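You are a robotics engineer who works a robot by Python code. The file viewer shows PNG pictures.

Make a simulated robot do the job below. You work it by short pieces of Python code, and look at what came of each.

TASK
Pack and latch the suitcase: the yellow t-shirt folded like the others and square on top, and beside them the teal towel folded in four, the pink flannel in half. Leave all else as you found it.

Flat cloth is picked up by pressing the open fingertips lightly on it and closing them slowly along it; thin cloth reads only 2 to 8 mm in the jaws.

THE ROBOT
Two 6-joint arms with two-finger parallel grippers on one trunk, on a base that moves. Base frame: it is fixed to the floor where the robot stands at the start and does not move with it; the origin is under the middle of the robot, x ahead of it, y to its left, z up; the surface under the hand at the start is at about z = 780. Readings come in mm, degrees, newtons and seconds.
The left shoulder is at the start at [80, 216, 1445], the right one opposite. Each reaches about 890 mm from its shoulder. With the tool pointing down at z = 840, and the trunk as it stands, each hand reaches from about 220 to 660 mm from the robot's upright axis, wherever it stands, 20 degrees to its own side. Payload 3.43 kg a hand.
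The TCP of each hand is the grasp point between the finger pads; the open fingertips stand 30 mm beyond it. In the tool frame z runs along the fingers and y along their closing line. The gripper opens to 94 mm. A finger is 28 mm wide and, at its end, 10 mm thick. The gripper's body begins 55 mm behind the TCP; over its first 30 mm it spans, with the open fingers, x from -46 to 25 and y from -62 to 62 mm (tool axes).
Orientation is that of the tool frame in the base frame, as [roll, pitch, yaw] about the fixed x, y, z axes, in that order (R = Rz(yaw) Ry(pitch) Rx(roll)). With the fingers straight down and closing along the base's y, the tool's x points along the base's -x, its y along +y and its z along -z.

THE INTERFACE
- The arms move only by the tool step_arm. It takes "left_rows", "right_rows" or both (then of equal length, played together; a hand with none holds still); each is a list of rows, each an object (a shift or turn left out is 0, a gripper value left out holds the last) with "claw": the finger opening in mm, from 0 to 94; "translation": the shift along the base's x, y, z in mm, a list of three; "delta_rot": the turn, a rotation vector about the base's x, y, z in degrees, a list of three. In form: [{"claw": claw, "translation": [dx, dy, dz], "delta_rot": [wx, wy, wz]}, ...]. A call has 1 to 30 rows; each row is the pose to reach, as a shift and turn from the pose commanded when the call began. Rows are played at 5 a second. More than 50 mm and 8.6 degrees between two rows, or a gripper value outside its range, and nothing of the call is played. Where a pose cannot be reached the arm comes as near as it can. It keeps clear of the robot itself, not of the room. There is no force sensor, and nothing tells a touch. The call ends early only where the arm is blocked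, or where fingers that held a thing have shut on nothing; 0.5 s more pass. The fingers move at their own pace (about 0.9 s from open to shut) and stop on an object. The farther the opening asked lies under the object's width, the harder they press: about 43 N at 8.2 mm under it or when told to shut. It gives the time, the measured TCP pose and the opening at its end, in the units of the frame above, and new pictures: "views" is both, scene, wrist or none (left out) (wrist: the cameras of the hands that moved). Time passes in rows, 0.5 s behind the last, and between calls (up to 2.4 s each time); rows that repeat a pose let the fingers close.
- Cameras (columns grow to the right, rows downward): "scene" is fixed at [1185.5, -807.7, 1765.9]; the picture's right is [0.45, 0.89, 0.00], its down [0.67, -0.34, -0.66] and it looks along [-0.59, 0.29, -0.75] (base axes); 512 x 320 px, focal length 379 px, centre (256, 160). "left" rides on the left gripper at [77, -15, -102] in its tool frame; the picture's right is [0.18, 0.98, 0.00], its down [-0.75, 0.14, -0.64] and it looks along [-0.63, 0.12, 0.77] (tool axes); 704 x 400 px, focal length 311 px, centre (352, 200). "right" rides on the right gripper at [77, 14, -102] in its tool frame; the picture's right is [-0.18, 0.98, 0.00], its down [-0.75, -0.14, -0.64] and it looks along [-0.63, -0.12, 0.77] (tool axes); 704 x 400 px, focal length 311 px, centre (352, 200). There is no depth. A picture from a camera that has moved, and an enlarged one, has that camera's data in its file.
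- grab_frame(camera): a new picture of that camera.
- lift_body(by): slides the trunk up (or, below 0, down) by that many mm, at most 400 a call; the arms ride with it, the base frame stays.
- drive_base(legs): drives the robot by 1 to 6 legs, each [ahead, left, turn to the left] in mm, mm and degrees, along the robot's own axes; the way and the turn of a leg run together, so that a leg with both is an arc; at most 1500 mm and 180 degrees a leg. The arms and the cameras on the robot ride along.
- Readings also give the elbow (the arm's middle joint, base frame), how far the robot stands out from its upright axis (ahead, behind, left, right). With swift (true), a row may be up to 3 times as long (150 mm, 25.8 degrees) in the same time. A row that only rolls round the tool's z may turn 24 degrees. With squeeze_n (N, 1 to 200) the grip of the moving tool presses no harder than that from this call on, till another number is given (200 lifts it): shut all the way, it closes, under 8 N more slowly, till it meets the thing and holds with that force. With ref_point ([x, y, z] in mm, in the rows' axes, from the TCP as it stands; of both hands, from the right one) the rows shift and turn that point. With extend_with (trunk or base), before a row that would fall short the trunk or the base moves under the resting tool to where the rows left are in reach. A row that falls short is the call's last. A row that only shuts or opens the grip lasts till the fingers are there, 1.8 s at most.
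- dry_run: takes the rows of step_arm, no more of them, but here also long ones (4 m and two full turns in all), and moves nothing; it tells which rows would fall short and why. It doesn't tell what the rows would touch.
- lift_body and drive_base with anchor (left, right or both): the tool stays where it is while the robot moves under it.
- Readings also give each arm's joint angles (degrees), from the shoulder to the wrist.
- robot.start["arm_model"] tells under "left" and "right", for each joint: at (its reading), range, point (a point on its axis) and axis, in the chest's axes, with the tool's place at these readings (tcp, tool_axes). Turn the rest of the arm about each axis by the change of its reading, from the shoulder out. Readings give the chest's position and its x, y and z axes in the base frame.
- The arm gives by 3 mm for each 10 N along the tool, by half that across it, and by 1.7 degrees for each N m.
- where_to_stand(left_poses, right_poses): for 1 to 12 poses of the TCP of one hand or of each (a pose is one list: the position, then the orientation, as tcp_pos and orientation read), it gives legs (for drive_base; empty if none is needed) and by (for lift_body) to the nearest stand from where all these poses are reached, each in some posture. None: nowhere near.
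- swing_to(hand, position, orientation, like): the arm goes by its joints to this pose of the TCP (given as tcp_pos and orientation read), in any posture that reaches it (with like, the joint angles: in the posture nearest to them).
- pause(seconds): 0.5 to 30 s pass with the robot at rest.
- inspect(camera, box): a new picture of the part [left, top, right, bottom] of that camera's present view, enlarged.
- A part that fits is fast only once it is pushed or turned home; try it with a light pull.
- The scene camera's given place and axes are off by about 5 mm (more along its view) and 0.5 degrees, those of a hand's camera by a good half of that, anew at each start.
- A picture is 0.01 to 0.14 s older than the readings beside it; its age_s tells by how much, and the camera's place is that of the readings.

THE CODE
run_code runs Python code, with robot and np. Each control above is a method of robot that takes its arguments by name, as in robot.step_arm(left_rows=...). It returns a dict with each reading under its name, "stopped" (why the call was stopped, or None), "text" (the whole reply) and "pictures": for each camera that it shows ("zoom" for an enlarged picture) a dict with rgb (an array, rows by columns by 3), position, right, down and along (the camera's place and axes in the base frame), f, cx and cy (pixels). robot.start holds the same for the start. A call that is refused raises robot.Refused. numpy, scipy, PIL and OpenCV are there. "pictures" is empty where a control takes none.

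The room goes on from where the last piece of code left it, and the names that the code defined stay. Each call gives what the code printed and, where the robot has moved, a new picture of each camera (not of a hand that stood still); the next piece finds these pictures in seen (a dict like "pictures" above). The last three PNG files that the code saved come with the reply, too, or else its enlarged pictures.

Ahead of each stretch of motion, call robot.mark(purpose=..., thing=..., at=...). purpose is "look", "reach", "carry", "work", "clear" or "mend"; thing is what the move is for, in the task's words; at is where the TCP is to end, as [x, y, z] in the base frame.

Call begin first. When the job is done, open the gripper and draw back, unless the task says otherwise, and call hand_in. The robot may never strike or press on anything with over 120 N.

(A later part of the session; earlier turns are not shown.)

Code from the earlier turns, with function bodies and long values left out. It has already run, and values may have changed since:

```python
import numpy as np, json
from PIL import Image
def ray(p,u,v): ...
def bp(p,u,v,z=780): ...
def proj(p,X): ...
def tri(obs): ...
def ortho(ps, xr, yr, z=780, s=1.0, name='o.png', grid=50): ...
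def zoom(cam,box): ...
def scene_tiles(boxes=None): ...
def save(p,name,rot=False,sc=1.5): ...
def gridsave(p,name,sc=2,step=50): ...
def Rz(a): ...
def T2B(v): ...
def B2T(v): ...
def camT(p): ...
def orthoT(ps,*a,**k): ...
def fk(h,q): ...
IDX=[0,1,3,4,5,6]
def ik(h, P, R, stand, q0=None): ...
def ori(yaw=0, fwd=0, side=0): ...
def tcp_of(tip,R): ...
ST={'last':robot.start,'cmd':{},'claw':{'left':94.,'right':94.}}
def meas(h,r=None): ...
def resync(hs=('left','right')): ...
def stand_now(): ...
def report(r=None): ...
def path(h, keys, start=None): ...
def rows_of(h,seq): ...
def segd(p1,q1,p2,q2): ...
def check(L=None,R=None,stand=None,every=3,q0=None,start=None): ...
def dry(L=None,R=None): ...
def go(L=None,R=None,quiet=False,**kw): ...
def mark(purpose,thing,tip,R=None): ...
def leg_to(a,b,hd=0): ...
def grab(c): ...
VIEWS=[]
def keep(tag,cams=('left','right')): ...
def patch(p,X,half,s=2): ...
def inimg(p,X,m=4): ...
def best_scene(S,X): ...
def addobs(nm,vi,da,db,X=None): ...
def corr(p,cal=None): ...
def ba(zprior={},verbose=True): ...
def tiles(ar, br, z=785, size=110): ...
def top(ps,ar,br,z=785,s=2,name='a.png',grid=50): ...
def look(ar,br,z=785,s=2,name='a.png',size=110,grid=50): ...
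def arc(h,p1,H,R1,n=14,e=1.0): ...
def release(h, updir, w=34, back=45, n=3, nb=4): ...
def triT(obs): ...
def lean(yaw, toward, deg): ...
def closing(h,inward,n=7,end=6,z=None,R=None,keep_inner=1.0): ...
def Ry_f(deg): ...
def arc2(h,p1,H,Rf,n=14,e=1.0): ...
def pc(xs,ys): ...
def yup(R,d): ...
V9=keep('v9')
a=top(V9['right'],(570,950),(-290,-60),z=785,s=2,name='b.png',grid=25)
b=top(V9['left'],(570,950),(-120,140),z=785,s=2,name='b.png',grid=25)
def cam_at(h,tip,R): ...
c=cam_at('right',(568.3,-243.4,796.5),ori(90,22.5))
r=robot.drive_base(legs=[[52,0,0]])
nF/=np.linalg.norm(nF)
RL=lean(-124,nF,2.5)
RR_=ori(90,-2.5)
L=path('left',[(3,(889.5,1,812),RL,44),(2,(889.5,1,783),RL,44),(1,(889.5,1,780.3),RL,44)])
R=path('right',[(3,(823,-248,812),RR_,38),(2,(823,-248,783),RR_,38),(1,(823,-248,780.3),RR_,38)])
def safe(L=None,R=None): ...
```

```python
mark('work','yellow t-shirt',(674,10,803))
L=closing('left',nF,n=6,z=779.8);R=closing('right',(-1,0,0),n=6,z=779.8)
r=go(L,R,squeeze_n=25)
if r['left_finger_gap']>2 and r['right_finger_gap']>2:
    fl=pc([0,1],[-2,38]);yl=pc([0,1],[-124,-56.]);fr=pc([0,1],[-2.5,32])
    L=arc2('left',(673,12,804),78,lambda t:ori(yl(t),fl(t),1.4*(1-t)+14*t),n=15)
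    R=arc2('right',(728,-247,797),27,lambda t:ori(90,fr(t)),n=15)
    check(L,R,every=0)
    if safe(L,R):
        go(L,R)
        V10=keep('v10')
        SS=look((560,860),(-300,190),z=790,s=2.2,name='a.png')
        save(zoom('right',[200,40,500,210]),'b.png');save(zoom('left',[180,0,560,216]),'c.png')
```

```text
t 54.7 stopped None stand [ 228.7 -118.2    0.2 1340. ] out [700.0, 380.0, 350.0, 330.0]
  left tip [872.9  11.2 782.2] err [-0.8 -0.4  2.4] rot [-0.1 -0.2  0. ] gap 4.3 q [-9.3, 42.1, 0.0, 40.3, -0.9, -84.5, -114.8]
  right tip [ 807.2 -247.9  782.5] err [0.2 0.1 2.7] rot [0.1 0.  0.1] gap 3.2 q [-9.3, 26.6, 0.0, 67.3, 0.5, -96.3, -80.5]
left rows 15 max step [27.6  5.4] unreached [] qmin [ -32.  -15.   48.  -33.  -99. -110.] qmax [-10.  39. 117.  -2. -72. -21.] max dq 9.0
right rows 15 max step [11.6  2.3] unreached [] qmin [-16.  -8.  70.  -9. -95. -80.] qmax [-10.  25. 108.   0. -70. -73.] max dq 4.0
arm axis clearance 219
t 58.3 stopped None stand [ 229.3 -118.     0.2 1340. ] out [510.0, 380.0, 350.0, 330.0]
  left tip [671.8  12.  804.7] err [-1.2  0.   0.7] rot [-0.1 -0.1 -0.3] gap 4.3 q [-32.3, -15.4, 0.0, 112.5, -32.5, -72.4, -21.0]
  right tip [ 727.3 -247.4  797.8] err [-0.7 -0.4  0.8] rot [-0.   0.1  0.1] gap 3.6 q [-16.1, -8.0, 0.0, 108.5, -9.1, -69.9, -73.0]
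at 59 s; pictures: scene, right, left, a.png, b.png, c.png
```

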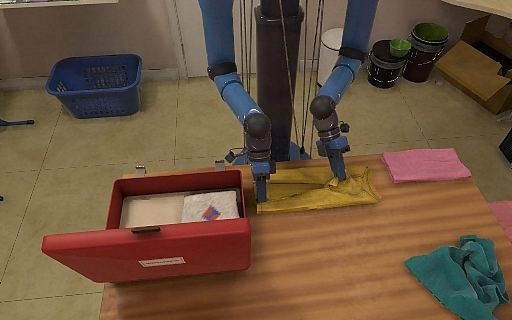

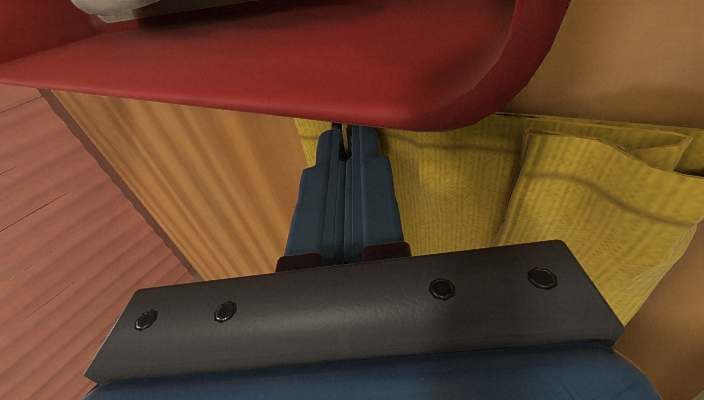

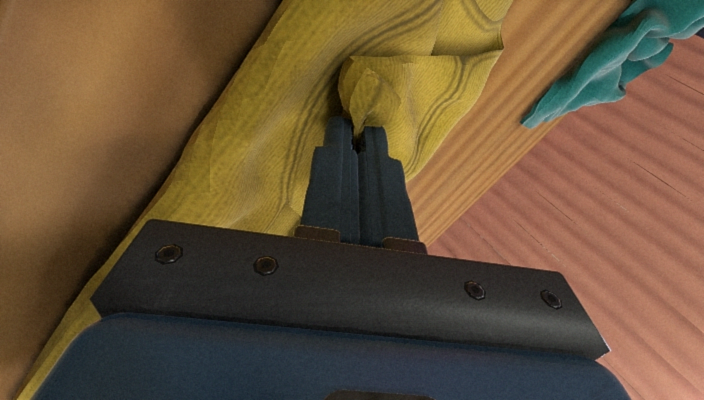

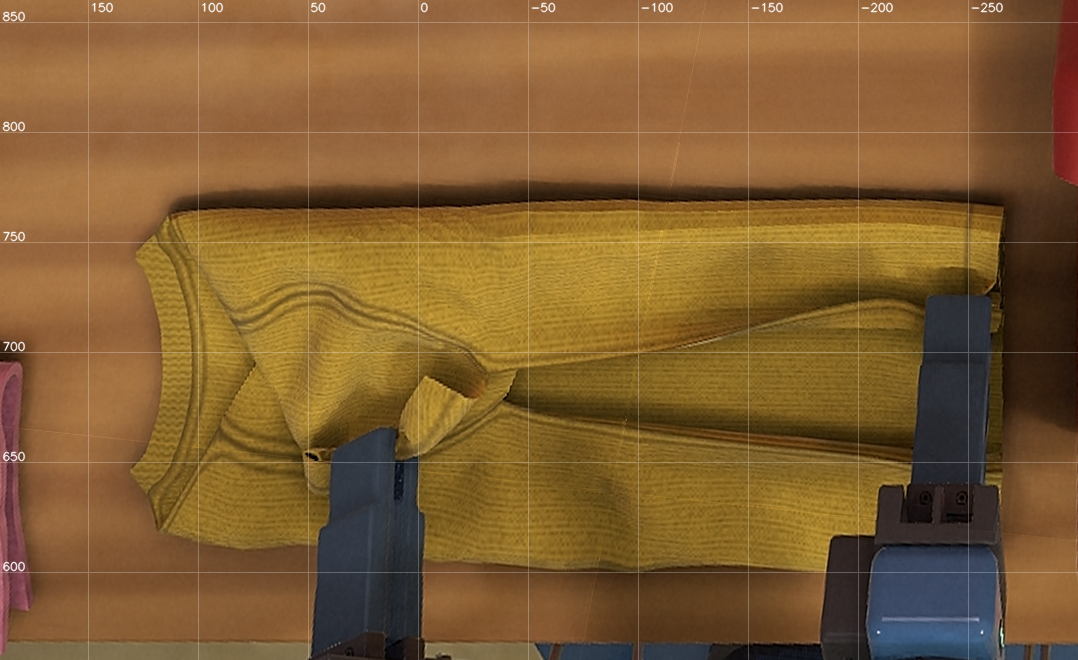

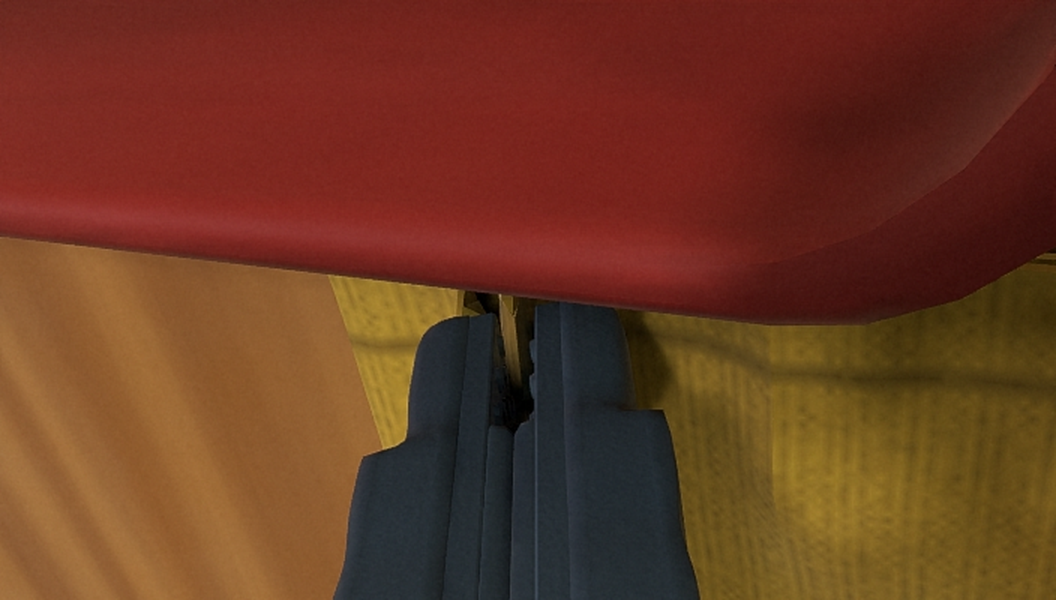

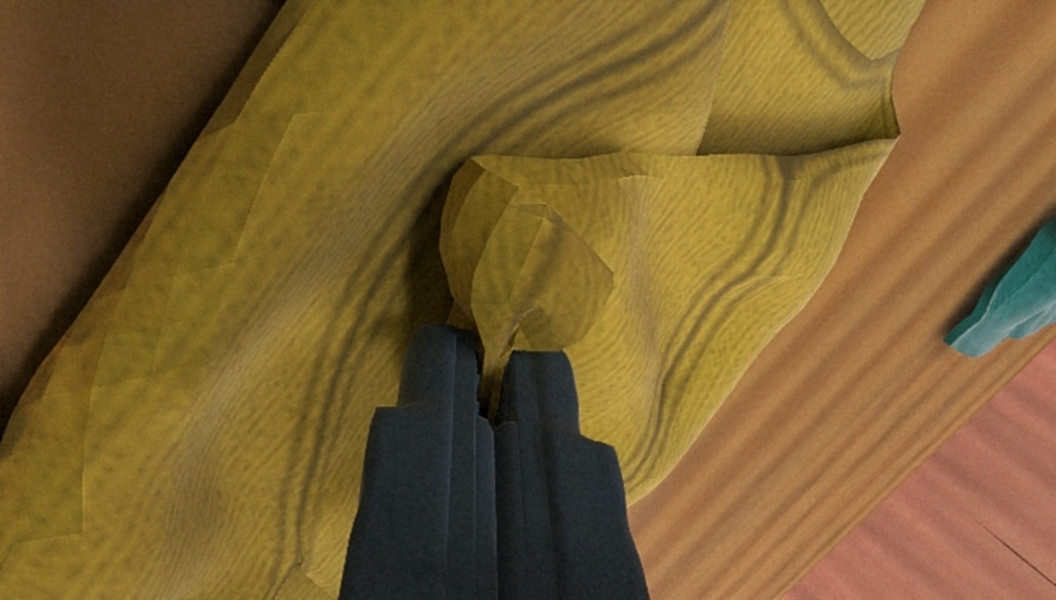

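```python
dF=np.array([-.83,-.56,0]);pL,RLe=ST['cmd']['left'];pR,RRe=ST['cmd']['right'];pR=pR+[-4,0,0]
L=path('left',[(1,pL,RLe,14),(3,pL+dF*14+[0,0,7],ori(-56,28,12),42),(3,pL+dF*38+[0,0,2],ori(-56,12,6),48),(3,pL+dF*68+[0,0,-1],ori(-56,2,1),48),(3,pL+dF*85+[0,0,45],ori(-56,2,1),48)],start=(pL,RLe,4))
R=path('right',[(1,pR,RRe,14),(3,pR+[-15,0,8],ori(90,28),40),(3,pR+[-30,0,14],ori(90,22),40),(6,pR+[-60,10,70],ori(90,15),40)],start=(pR,RRe,4))
check(L,R,every=0)
if safe(L,R):
    mark('clear','yellow t-shirt',L[-1][0],L[-1][1])
    go(L,R)
    V11=keep('v11')
    SS=look((560,860),(-300,190),z=790,s=2.2,name='a.png')
```

```text
left rows 13 max step [22.8  5.7] unreached [] qmin [ -32.  -15.  112.  -33. -115.  -34.] qmax [-23.  -3. 120.  -2. -72. -21.] max dq 5.0
right rows 13 max step [14.7  2. ] unreached [] qmin [ -18.   -9.  109.   -9. -104.  -74.] qmax [-16.  -4. 122.  -5. -70. -73.] max dq 4.0
arm axis clearance 198
t 62.1 stopped None stand [ 229.5 -118.2    0.2 1339.9] out [460.0, 380.0, 350.0, 330.0]
  left tip [601.4 -35.4 849.8] err [-1.   0.2  0.8] rot [-0.1 -0.  -0.1] gap 49.0 q [-25.9, -3.5, 0.0, 120.0, -1.8, -115.1, -31.2]
  right tip [ 663.  -237.2  867.3] err [-1.  -0.2  0.3] rot [ 0.  -0.1  0.2] gap 39.6 q [-18.0, -4.3, 0.0, 122.7, -4.8, -104.0, -73.7]
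at 62 s; pictures: scene, right, left, a.png
```

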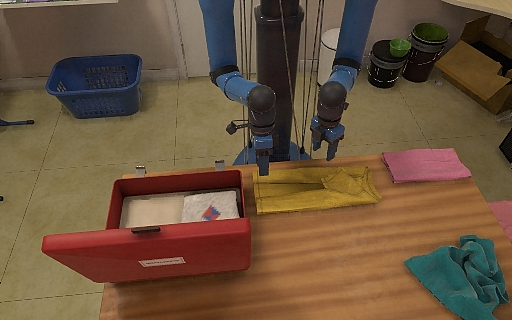

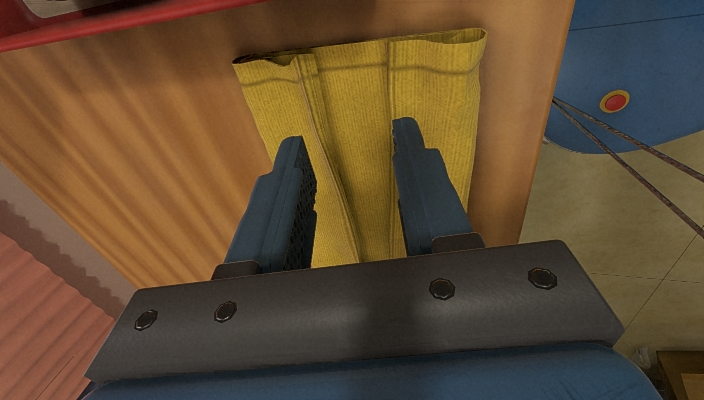

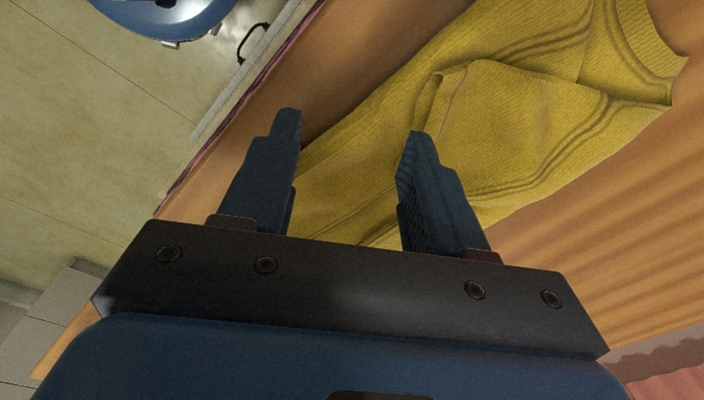

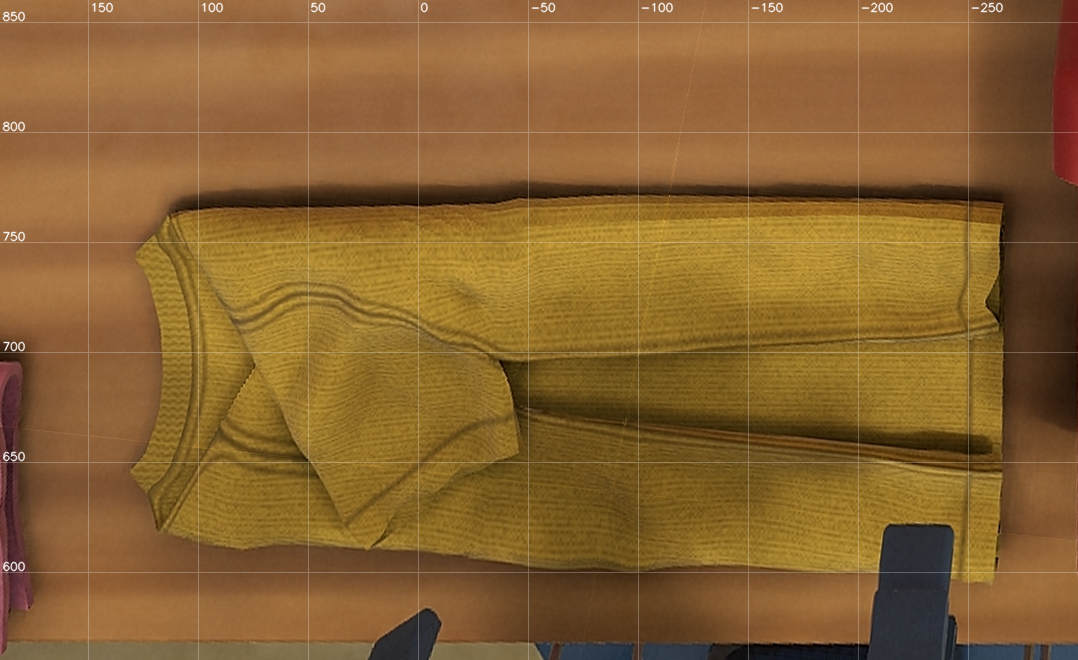

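```python
zl=zoom('left',[404,0,704,170]);zl['cam']='left';gridsave(zl,'a.png',1.5)
zs=zoom('scene',[310,160,396,214]);zs['cam']='scene';gridsave(zs,'b.png',2)
for st in [(230,-118,0,1300),(230,-60,0,1340),(230,-40,0,1340)]:
    print(st)
    for tl in (8,15):
        L=[((636,106,782),ori(0,tl,-2),57),((632,30,865),ori(0,tl+12,0),0),((625,-0,815),ori(0,tl,10),0)]
        R=[((749,106,782),ori(180,0,-2),57),((745,30,865),ori(180,3,0),0),((738,-0,815),ori(180,0,10),0)]
        check([(np.array(a,float),b,c) for a,b,c in L],[(np.array(a,float),b,c) for a,b,c in R],stand=st,every=0,q0={'right':[-38,30,0,60,0,-90,-140]})
```

```text
(230, -118, 0, 1300)
left rows 3 max step [161.1  56.5] unreached [] qmin [ -26.  -11.  119.  -14. -113.   -2.] qmax [   3.   -4.  135.    2. -103.   20.] max dq 19.0
right rows 3 max step [366.1  91.3] unreached [(0, np.float64(3.1)), (1, np.float64(62.9)), (2, np.float64(75.4))] qmin [ -46.   60.    2.   -2.  -83. -150.] qmax [ -34.   70.   12.    9.  -73. -134.] max dq 12.0
arm axis clearance 113
left rows 3 max step [160.8  57.6] unreached [] qmin [ -28.  -16.  122.  -17. -106.   -3.] qmax [  4.  -8. 137.   3. -94.  23.] max dq 21.0
right rows 3 max step [366.1  91.3] unreached [(0, np.float64(3.1)), (1, np.float64(62.9)), (2, np.float64(75.4))] qmin [ -46.   60.    2.   -2.  -83. -150.] qmax [ -34.   70.   12.    9.  -73. -134.] max dq 12.0
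arm axis clearance 113
(230, -60, 0, 1340)
left rows 3 max step [161.1  56.5] unreached [] qmin [ -35.  -10.  110.  -13. -107.    8.] qmax [ -8.  -1. 127.   1. -95.  31.] max dq 19.0
right rows 3 max step [366.1  91.3] unreached [] qmin [ -42.   22.   35.   -2. -105. -150.] qmax [ -29.   45.   80.    9.  -81. -138.] max dq 43.0
arm axis clearance 72
left rows 3 max step [160.8  57.6] unreached [] qmin [ -38.  -15.  113.  -17. -101.    9.] qmax [ -9.  -5. 128.  -0. -87.  33.] max dq 21.0
right rows 3 max step [366.1  91.3] unreached [] qmin [ -42.   22.   35.   -2. -105. -150.] qmax [ -29.   45.   80.    9.  -81. -138.] max dq 43.0
arm axis clearance 84
(230, -40, 0, 1340)
left rows 3 max step [161.1  56.5] unreached [] qmin [ -37.   -9.  108.  -13. -108.   12.] qmax [-12.   1. 125.   0. -95.  33.] max dq 19.0
right rows 3 max step [366.1  91.3] unreached [] qmin [ -40.   20.   44.   -2. -106. -152.] qmax [ -27.   40.   82.    9.  -85. -140.] max dq 38.0
arm axis clearance 68
left rows 3 max step [160.8  57.6] unreached [] qmin [ -40.  -13.  110.  -18. -102.   13.] qmax [-13.  -3. 127.  -1. -87.  36.] max dq 21.0
right rows 3 max step [366.1  91.3] unreached [] qmin [ -40.   20.   44.   -2. -106. -152.] qmax [ -27.   40.   82.    9.  -85. -140.] max dq 38.0
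arm axis clearance 79
at 62 s; pictures: a.png, b.png
```

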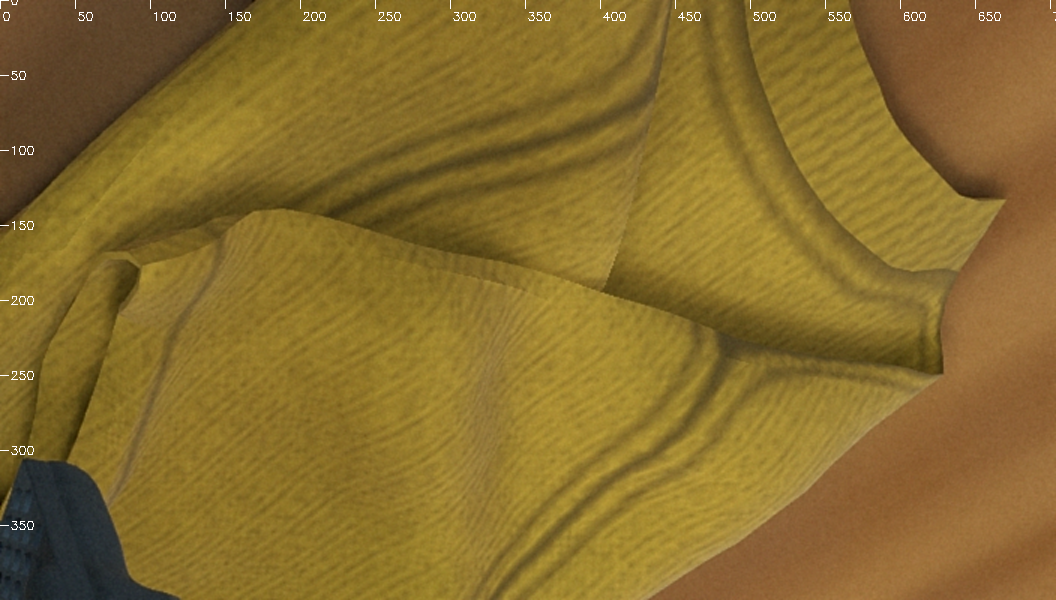

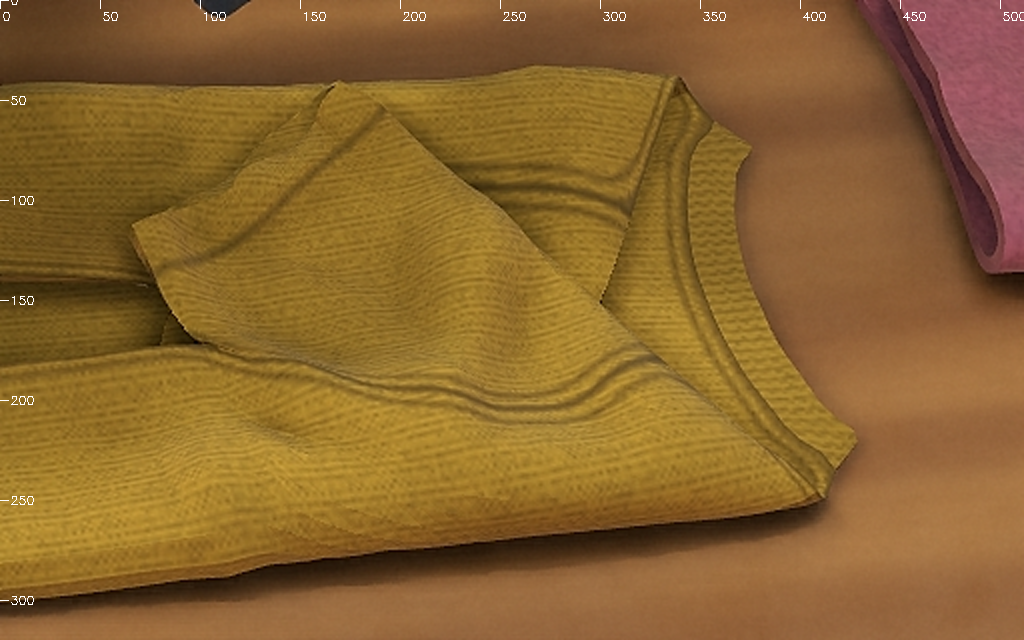

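```python
def A(*v): return np.array(v,float)
for st in [(230,-118,0,1285),(230,-100,0,1305)]:
  for tl,tl2 in ((12,26),(18,26),(20,20)):
    print(st,tl,tl2)
    for (bl,z,t,sd) in [(106,782,tl,-2),(38,882,tl2,0),(-5,812,tl,0)]:
        o=check([(A(638,bl,z),ori(0,t,sd),0)],[(A(749,bl,z),ori(180,0,sd),0)],stand=st,every=0,q0={'right':[-38,30,0,60,0,-90,-140]}) if False else None
        ql,el,pl_=ik('left',tcp_of((638,bl,z),ori(0,t,sd)),ori(0,t,sd),st)
        qr,er,pr_=ik('right',tcp_of((749,bl,z),ori(180,0,sd)),ori(180,0,sd),st,[-38,30,0,60,0,-90,-140])
        d=min(segd(*a,*b) for a in((pl_[3],pl_[5]),(pl_[5],pl_[6])) for b in((pr_[3],pr_[5]),(pr_[5],pr_[6])))
        print('   ',bl,z,np.round(ql[IDX]),round(el,1),np.round(qr[IDX]),round(er,1),'clear',round(d))
```

```text
(230, -118, 0, 1285) 12 26
    106 782 [   3.  -10.  123.    3. -101.   -3.] 0.0 [ -46.   57.   21.   -1.  -79. -134.] 0.0 clear 122
    38 882 [ -15.  -12.  141.   -7. -104.   12.] 0.0 [ -40.   41.   70.    0. -111. -140.] 0.0 clear 128
    -5 812 [ -20.   -6.  124.   -4. -108.   18.] 0.0 [ -37.   34.   71.    0. -104. -143.] 0.0 clear 94
(230, -118, 0, 1285) 18 26
    106 782 [  4. -14. 125.   3. -93.  -3.] 0.0 [ -46.   57.   21.   -1.  -79. -134.] 0.0 clear 141
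    38 882 [ -15.  -12.  141.   -7. -104.   12.] 0.0 [ -40.   41.   70.    0. -111. -140.] 0.0 clear 128
    -5 812 [ -22.   -9.  127.   -7. -101.   20.] 0.0 [ -37.   34.   71.    0. -104. -143.] 0.0 clear 107
(230, -118, 0, 1285) 20 20
    106 782 [  4. -16. 126.   3. -91.  -3.] 0.0 [ -46.   57.   21.   -1.  -79. -134.] 0.0 clear 148
    38 882 [ -14.   -7.  138.   -5. -112.   11.] 0.0 [ -40.   41.   70.    0. -111. -140.] 0.0 clear 116
    -5 812 [-23. -11. 128.  -8. -98.  20.] 0.0 [ -37.   34.   71.    0. -104. -143.] 0.0 clear 111
(230, -100, 0, 1305) 12 26
    106 782 [ -0. -11. 120.   2. -97.   1.] 0.0 [ -44.   52.   27.   -1.  -80. -135.] 0.0 clear 119
    38 882 [ -19.  -13.  137.   -8. -100.   16.] 0.0 [ -39.   38.   72.    0. -110. -141.] 0.0 clear 125
    -5 812 [ -23.   -6.  121.   -5. -104.   22.] 0.0 [ -35.   31.   71.    0. -102. -145.] 0.0 clear 92
(230, -100, 0, 1305) 18 26
    106 782 [ -0. -15. 122.   2. -89.   1.] 0.0 [ -44.   52.   27.   -1.  -80. -135.] 0.0 clear 138
    38 882 [ -19.  -13.  137.   -8. -100.   16.] 0.0 [ -39.   38.   72.    0. -110. -141.] 0.0 clear 125
    -5 812 [-25.  -9. 123.  -8. -97.  23.] 0.0 [ -35.   31.   71.    0. -102. -145.] 0.0 clear 104
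(230, -100, 0, 1305) 20 20
    106 782 [ -0. -16. 123.   2. -87.   1.] 0.0 [ -44.   52.   27.   -1.  -80. -135.] 0.0 clear 145
    38 882 [ -17.   -8.  135.   -6. -108.   15.] 0.0 [ -39.   38.   72.    0. -110. -141.] 0.0 clear 113
    -5 812 [-26. -11. 124.  -9. -95.  24.] 0.0 [ -35.   31.   71.    0. -102. -145.] 0.0 clear 108
at 62 s; pictures: none, as the robot has not moved
```

```python
L=path('left',[(8,(638,106,885),ori(0,18,-2),58)])
R=path('right',[(4,(700,-170,890),ori(120,10,0),46),(9,(749,106,885),ori(180,2,-2),58)])
L=L+[L[-1]]*(len(R)-len(L))
check(L,R,every=0)
if safe(L,R):
    mark('reach','yellow t-shirt',(749,106,782))
    go(L,R)
    r=robot.lift_body(by=-55);ST['last']=r;resync();report()
    V12=keep('v12')
    a=top(V12['right'],(580,800),(0,170),z=788,s=3,name='b.png',grid=25)
    b=top(V12['left'],(580,800),(0,170),z=788,s=3,name='b.png',grid=25)
    Image.fromarray(np.hstack([b,a])).save('b.png')
```

```text
left rows 13 max step [19.2  7.3] unreached [] qmin [ -22.  -11.  122.   -1. -114.  -28.] qmax [   3.   -5.  132.    3. -103.   -2.] max dq 4.0
right rows 13 max step [39.8  7.6] unreached [] qmin [ -46.   -1.   44.   -5. -112. -134.] qmax [-19.  50. 121.  -3. -94. -80.] max dq 16.0
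arm axis clearance 111
t 65.2 stopped None stand [ 229.5 -118.5    0.2 1339.9] out [620.0, 380.0, 350.0, 330.0]
  left tip [637.1 105.4 885.3] err [-0.9 -0.6  0.3] rot [0.2 0.1 0.1] gap 58.7 q [3.2, -11.3, 0.0, 132.2, 2.9, -103.1, -2.2]
  right tip [748.1 106.3 885.8] err [-0.9  0.3  0.8] rot [ 0.1  0.1 -0.2] gap 56.5 q [-46.0, 50.1, 0.0, 43.9, -2.8, -94.0, -133.7]
t 66.5 stopped None stand [ 229.4 -118.1    0.2 1285.1] out [620.0, 380.0, 350.0, 330.0]
  left tip [637.9 106.2 830.6] err [0. 0. 0.] rot [0. 0. 0.] gap 58.7 q [3.3, -11.2, 0.0, 132.2, 2.9, -103.1, -2.2]
  right tip [748.3 106.1 830.6] err [0. 0. 0.] rot [0. 0. 0.] gap 56.5 q [-45.9, 49.9, 0.0, 44.1, -2.8, -94.0, -134.1]
at 66 s; pictures: scene, right, left, b.png
```

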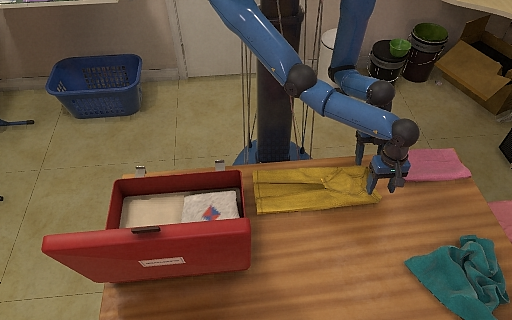

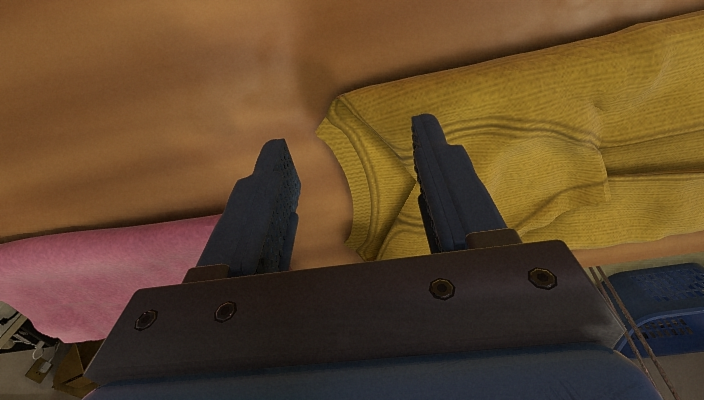

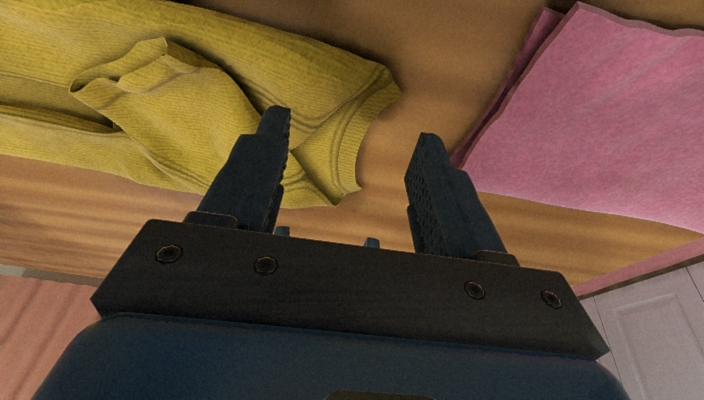

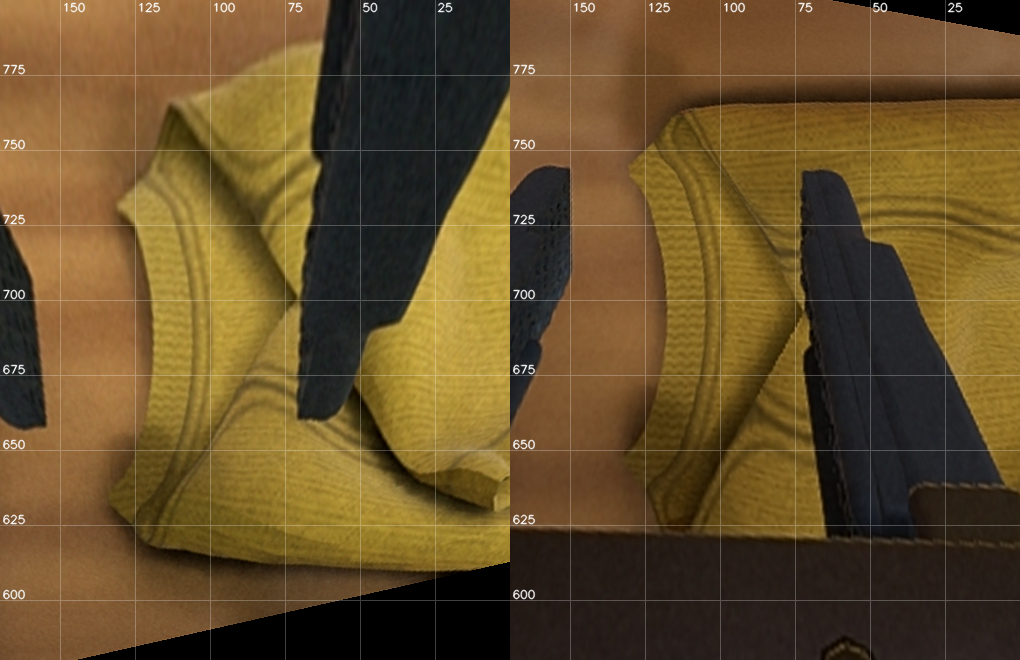

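```python
RL=ori(0,12,-3);RR_=ori(180,0,-3)
L=path('left',[(3,(640,109,792),RL,58),(2,(640,109,783.5),RL,58)]);R=path('right',[(3,(747,107,790),RR_,58),(2,(747,107,780.8),RR_,58)])
check(L,R,every=0)
if safe(L,R):
    go(L,R)
    save(zoom('right',[235,40,495,188]),'a.png');save(zoom('left',[235,40,495,188]),'b.png')
```

```text
left rows 5 max step [16.5  2. ] unreached [] qmin [   4.  -11.  123.    3. -103.   -4.] qmax [   4.   -9.  129.    4. -102.   -3.] max dq 3.0
right rows 5 max step [17.5  0.8] unreached [] qmin [ -46.   51.   13.   -3.  -90. -134.] qmax [ -46.   61.   38.   -2.  -76. -133.] max dq 8.0
arm axis clearance 107
t 67.9 stopped None stand [ 228.8 -118.2    0.2 1285. ] out [620.0, 380.0, 350.0, 330.0]
  left tip [639.2 108.5 785.2] err [-0.8 -0.5  1.7] rot [-0.3 -0.1  0. ] gap 58.7 q [4.7, -9.4, 0.0, 123.0, 4.4, -101.7, -3.5]
  right tip [746.8 107.  782.7] err [-0.2 -0.   1.9] rot [-0.2 -0.2 -0. ] gap 56.5 q [-45.9, 62.0, 0.0, 10.5, -2.4, -74.7, -133.3]
at 68 s; pictures: scene, right, left, a.png, b.png
```

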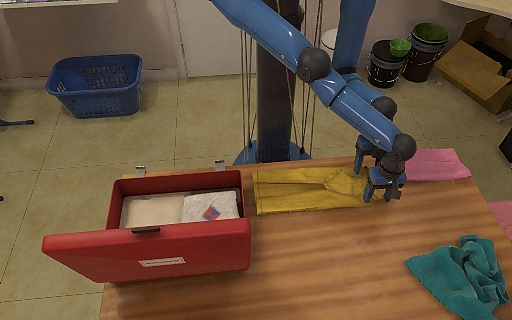

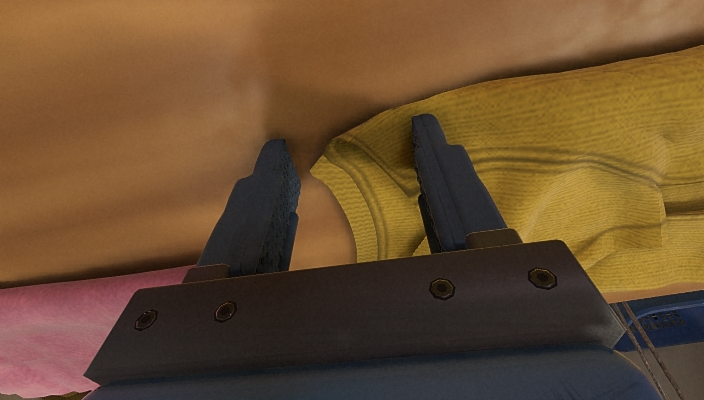

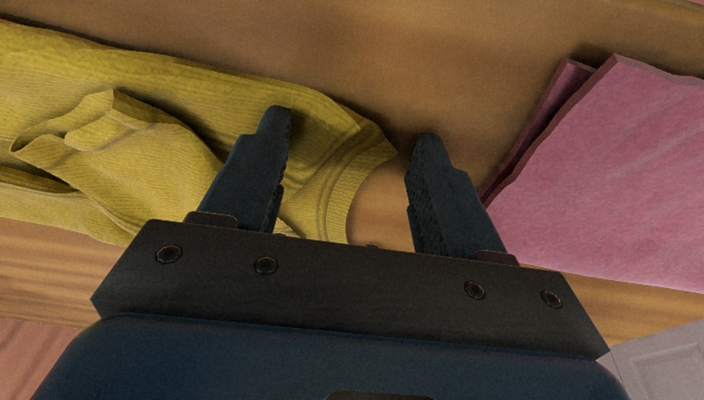

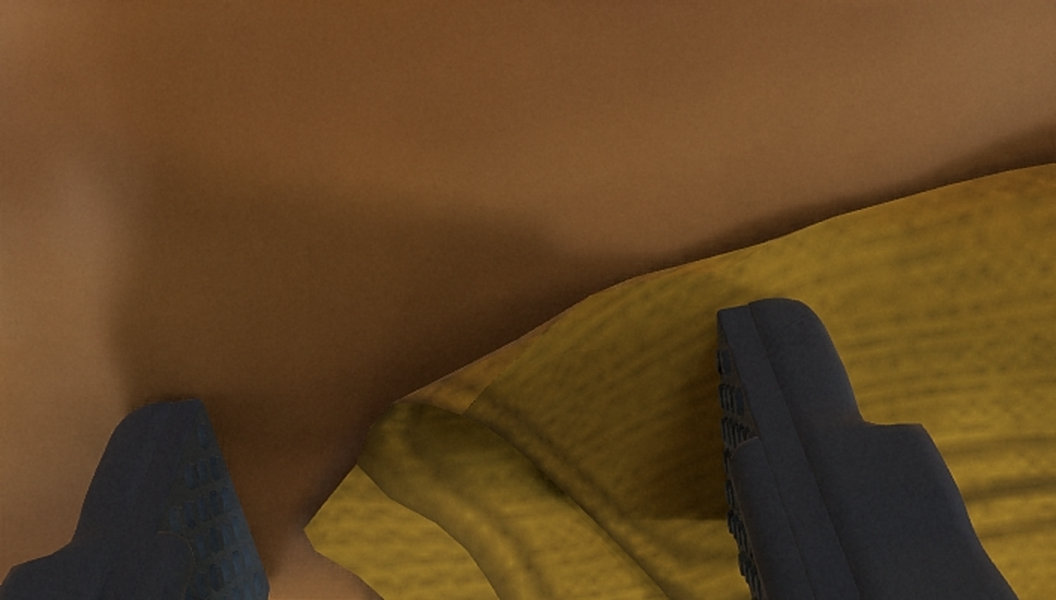

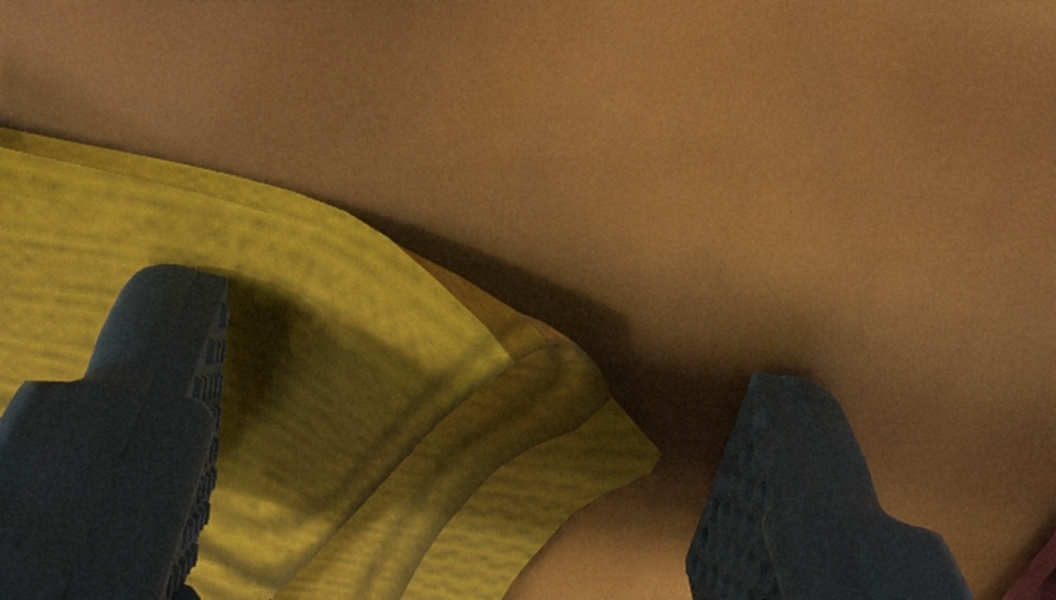

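```python
mark('work','yellow t-shirt',(742,-220,812))
L=closing('left',(0,-1,0),n=7,end=8,z=783);R=closing('right',(0,-1,0),n=7,end=8,z=780.3)
r=go(L,R,squeeze_n=25)
if r['left_finger_gap']>2.5 and r['right_finger_gap']>2.5:
    L=path('left',[(3,(639,78,815),ori(0,15,0),0),(5,(637,38,882),ori(0,22,0),0)])
    R=path('right',[(3,(746,76,813),ori(180,0,0),0),(5,(744,36,882),ori(180,2,0),0)])
    check(L,R,every=0)
    if safe(L,R):
        go(L,R)
        save(zoom('scene',[245,120,421,230]),'a.png',sc=2)
```

```text
t 70.3 stopped None stand [ 228.1 -118.5    0.2 1285.2] out [620.0, 380.0, 350.0, 330.0]
  left tip [639.1  83.4 786.5] err [-0.9 -0.6  3.5] rot [-0.2 -0.3  0. ] gap 4.7 q [-0.4, -9.7, 0.0, 123.3, 3.3, -101.3, 1.2]
  right tip [747.2  83.  784.5] err [0.2 1.  4.2] rot [ 0.2  0.1 -0.2] gap 5.4 q [-44.1, 49.1, 0.0, 37.3, -1.9, -88.4, -135.4]
left rows 8 max step [18.3  1.4] unreached [] qmin [ -14.  -10.  124.   -5. -109.    2.] qmax [  -1.   -8.  139.    2. -102.   11.] max dq 3.0
right rows 8 max step [18.9  1. ] unreached [] qmin [ -44.   39.   42.   -1. -111. -140.] qmax [ -41.   47.   74.    0.  -90. -136.] max dq 5.0
arm axis clearance 107
t 72.6 stopped None stand [ 229.3 -118.3    0.2 1285.1] out [620.0, 380.0, 350.0, 330.0]
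  left tip [636.8  37.9 882.1] err [-0.2 -0.1  0.1] rot [-0.2  0.1  0.1] gap 4.0 q [-14.0, -8.5, 0.0, 139.2, -5.2, -109.2, 11.3]
  right tip [743.7  35.2 881.8] err [-0.3 -0.8 -0.2] rot [ 0.1  0.4 -0.1] gap 5.0 q [-40.6, 39.0, 0.0, 73.9, -1.1, -111.7, -139.5]
at 73 s; pictures: scene, right, left, a.png
```

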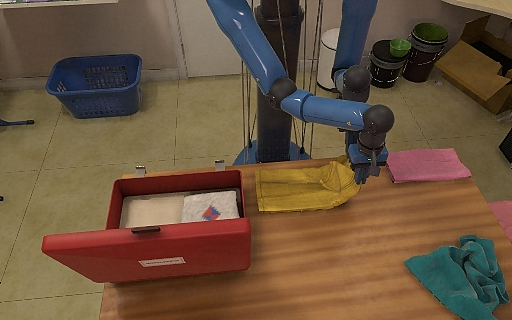

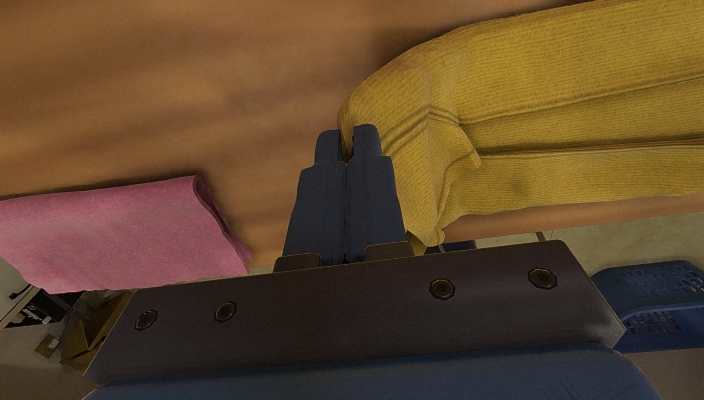

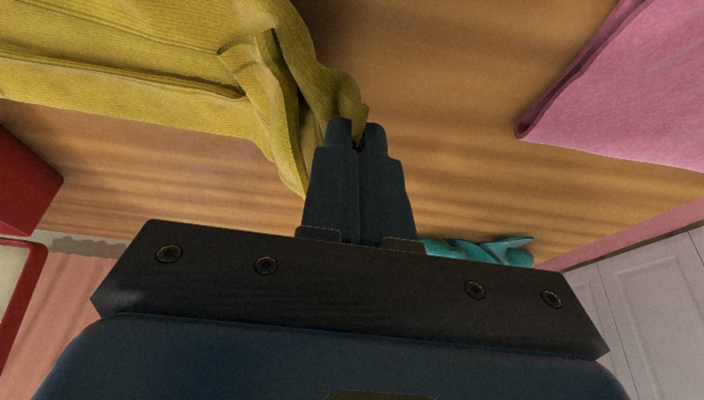

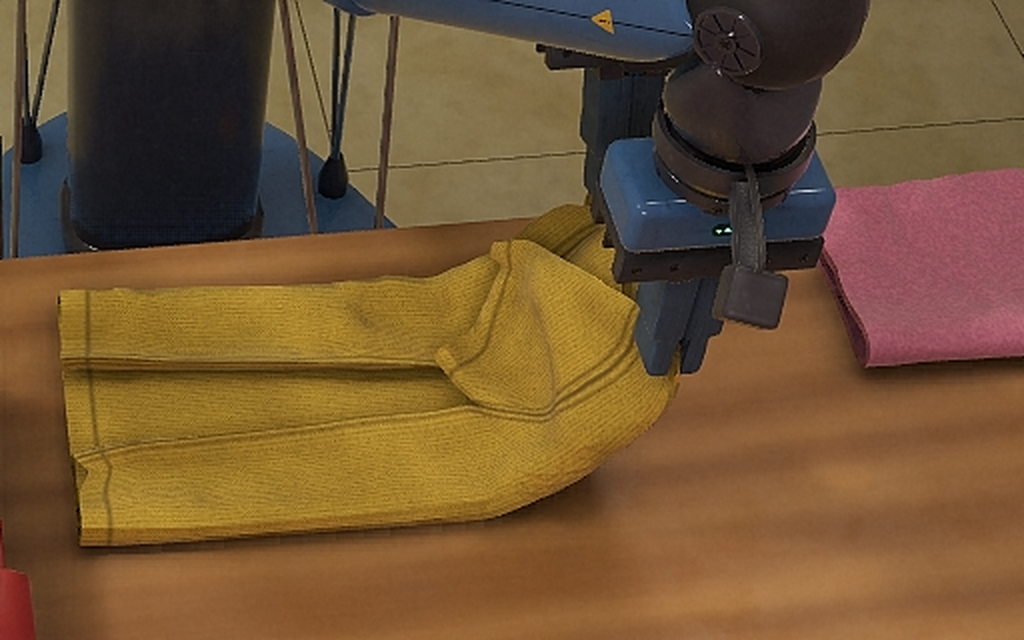

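```python
mark('work','yellow t-shirt',(742,-175,882))
r=robot.drive_base(legs=[[-4,-212,0]]);ST['last']=r;resync();report()
V13=keep('v13')
save(zoom('scene',[215,120,391,230]),'a.png',sc=2)
a=top(V13['right'],(560,820),(-300,0),z=786,s=2,name='b.png',grid=25)
b=top(V13['left'],(560,820),(-300,0),z=786,s=2,name='b.png',grid=25)
Image.fromarray(np.hstack([b,a])).save('b.png')
```

```text
t 75.2 stopped stopped in leg 1: the robot was blocked (the scanner: something stands in the base's way); the commanded pose is now the measured one stand [ 229.6 -135.     0.2 1285.1] out [610.0, 380.0, 350.0, 340.0]
  left tip [636.8  20.7 881.6] err [0. 0. 0.] rot [0. 0. 0.] gap 4.0 q [-14.1, -8.5, 0.0, 139.2, -5.2, -109.2, 11.3]
  right tip [744.1  18.9 881.7] err [0. 0. 0.] rot [0. 0. 0.] gap 5.0 q [-40.8, 38.9, 0.0, 74.1, -1.5, -111.5, -139.5]
at 75 s; pictures: scene, right, left, a.png, b.png
```

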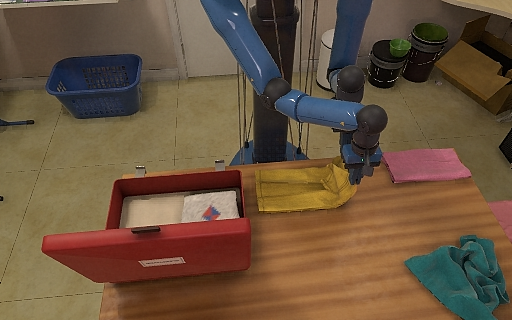

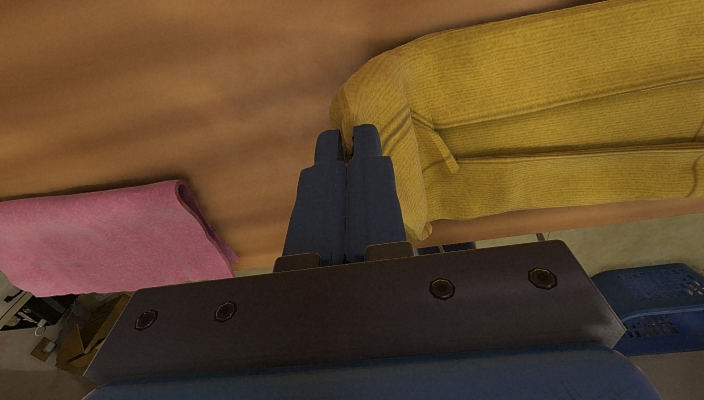

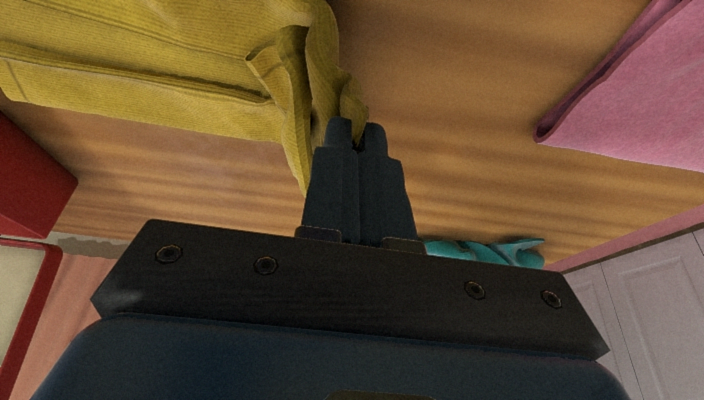

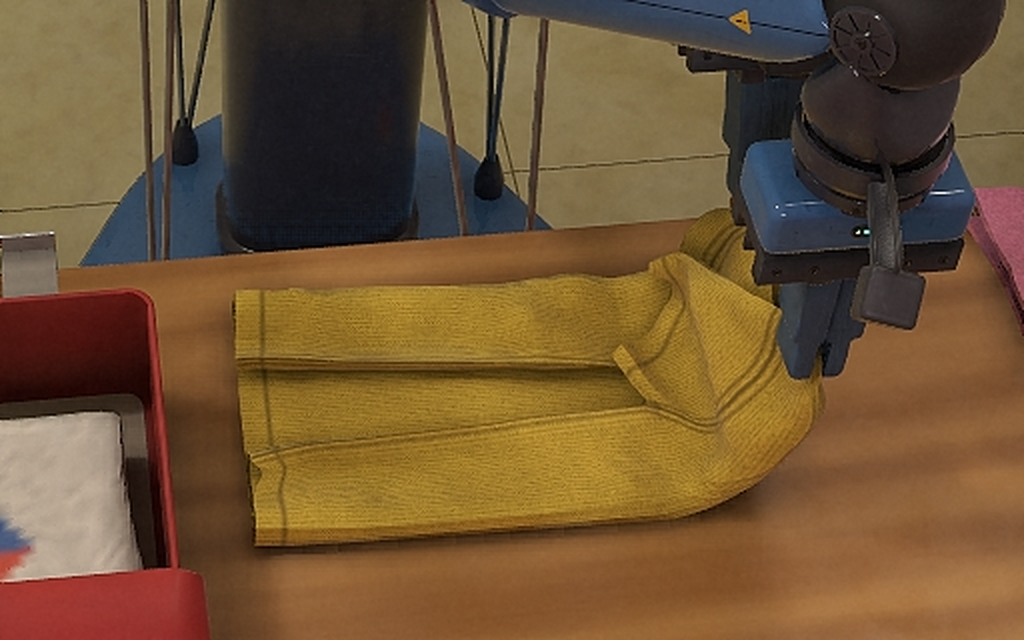

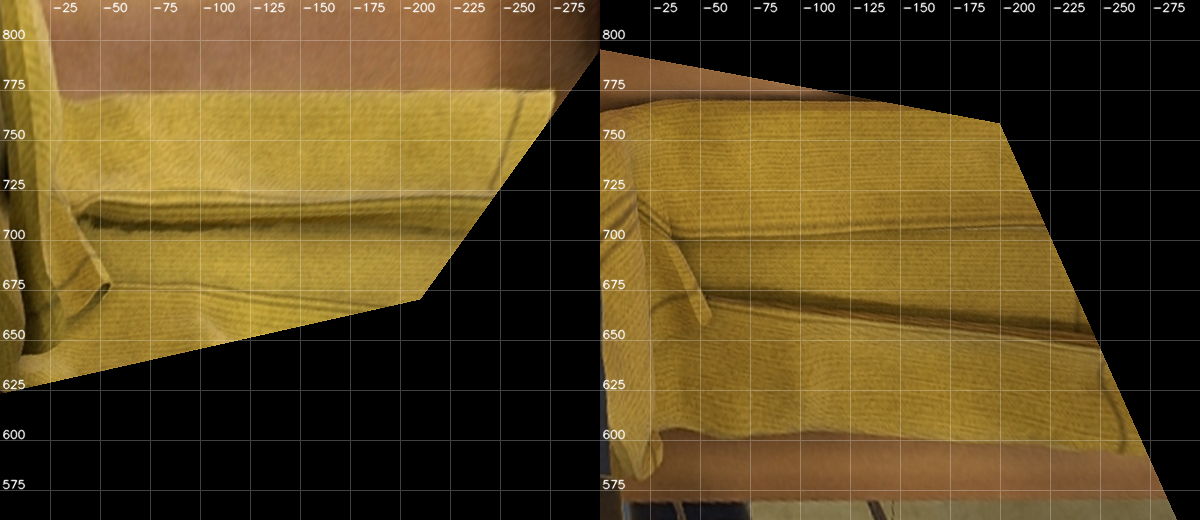

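```python
mark('mend','yellow t-shirt',(744,19,882))
r=robot.drive_base(legs=[[-36,0,0]],anchor='both');ST['last']=r;resync();report()
if not r['stopped']:
    mark('work','yellow t-shirt',(742,-175,882))
    r=robot.drive_base(legs=[[-4,-192,0]]);ST['last']=r;resync();report()
V13=keep('v13')
save(zoom('scene',[215,120,391,230]),'a.png',sc=2)
a=top(V13['right'],(560,820),(-300,0),z=786,s=2,name='b.png',grid=25)
b=top(V13['left'],(560,820),(-300,0),z=786,s=2,name='b.png',grid=25)
Image.fromarray(np.hstack([b,a])).save('b.png')
```

```text
t 76.7 stopped None stand [ 195.2 -135.2    0.2 1285.1] out [650.0, 400.0, 350.0, 340.0]
  left tip [638.5  20.9 880.9] err [0. 0. 0.] rot [0. 0. 0.] gap 4.0 q [-12.3, -3.0, 0.0, 133.6, -4.5, -109.0, 9.9]
  right tip [745.3  19.  881.8] err [0. 0. 0.] rot [0. 0. 0.] gap 5.0 q [-38.5, 44.0, 0.0, 64.8, -1.4, -107.2, -141.6]
t 78.9 stopped None stand [ 191.6 -326.4    0.3 1285.1] out [650.0, 400.0, 370.0, 350.0]
  left tip [ 634.7 -169.9  881.3] err [0. 0. 0.] rot [0. 0. 0.] gap 4.0 q [-12.3, -3.0, 0.0, 133.6, -4.5, -109.0, 9.9]
  right tip [ 741.6 -171.6  882.3] err [0. 0. 0.] rot [0. 0. 0.] gap 5.0 q [-38.5, 43.9, 0.0, 64.9, -1.4, -107.2, -141.6]
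at 79 s; pictures: scene, right, left, a.png, b.png
```

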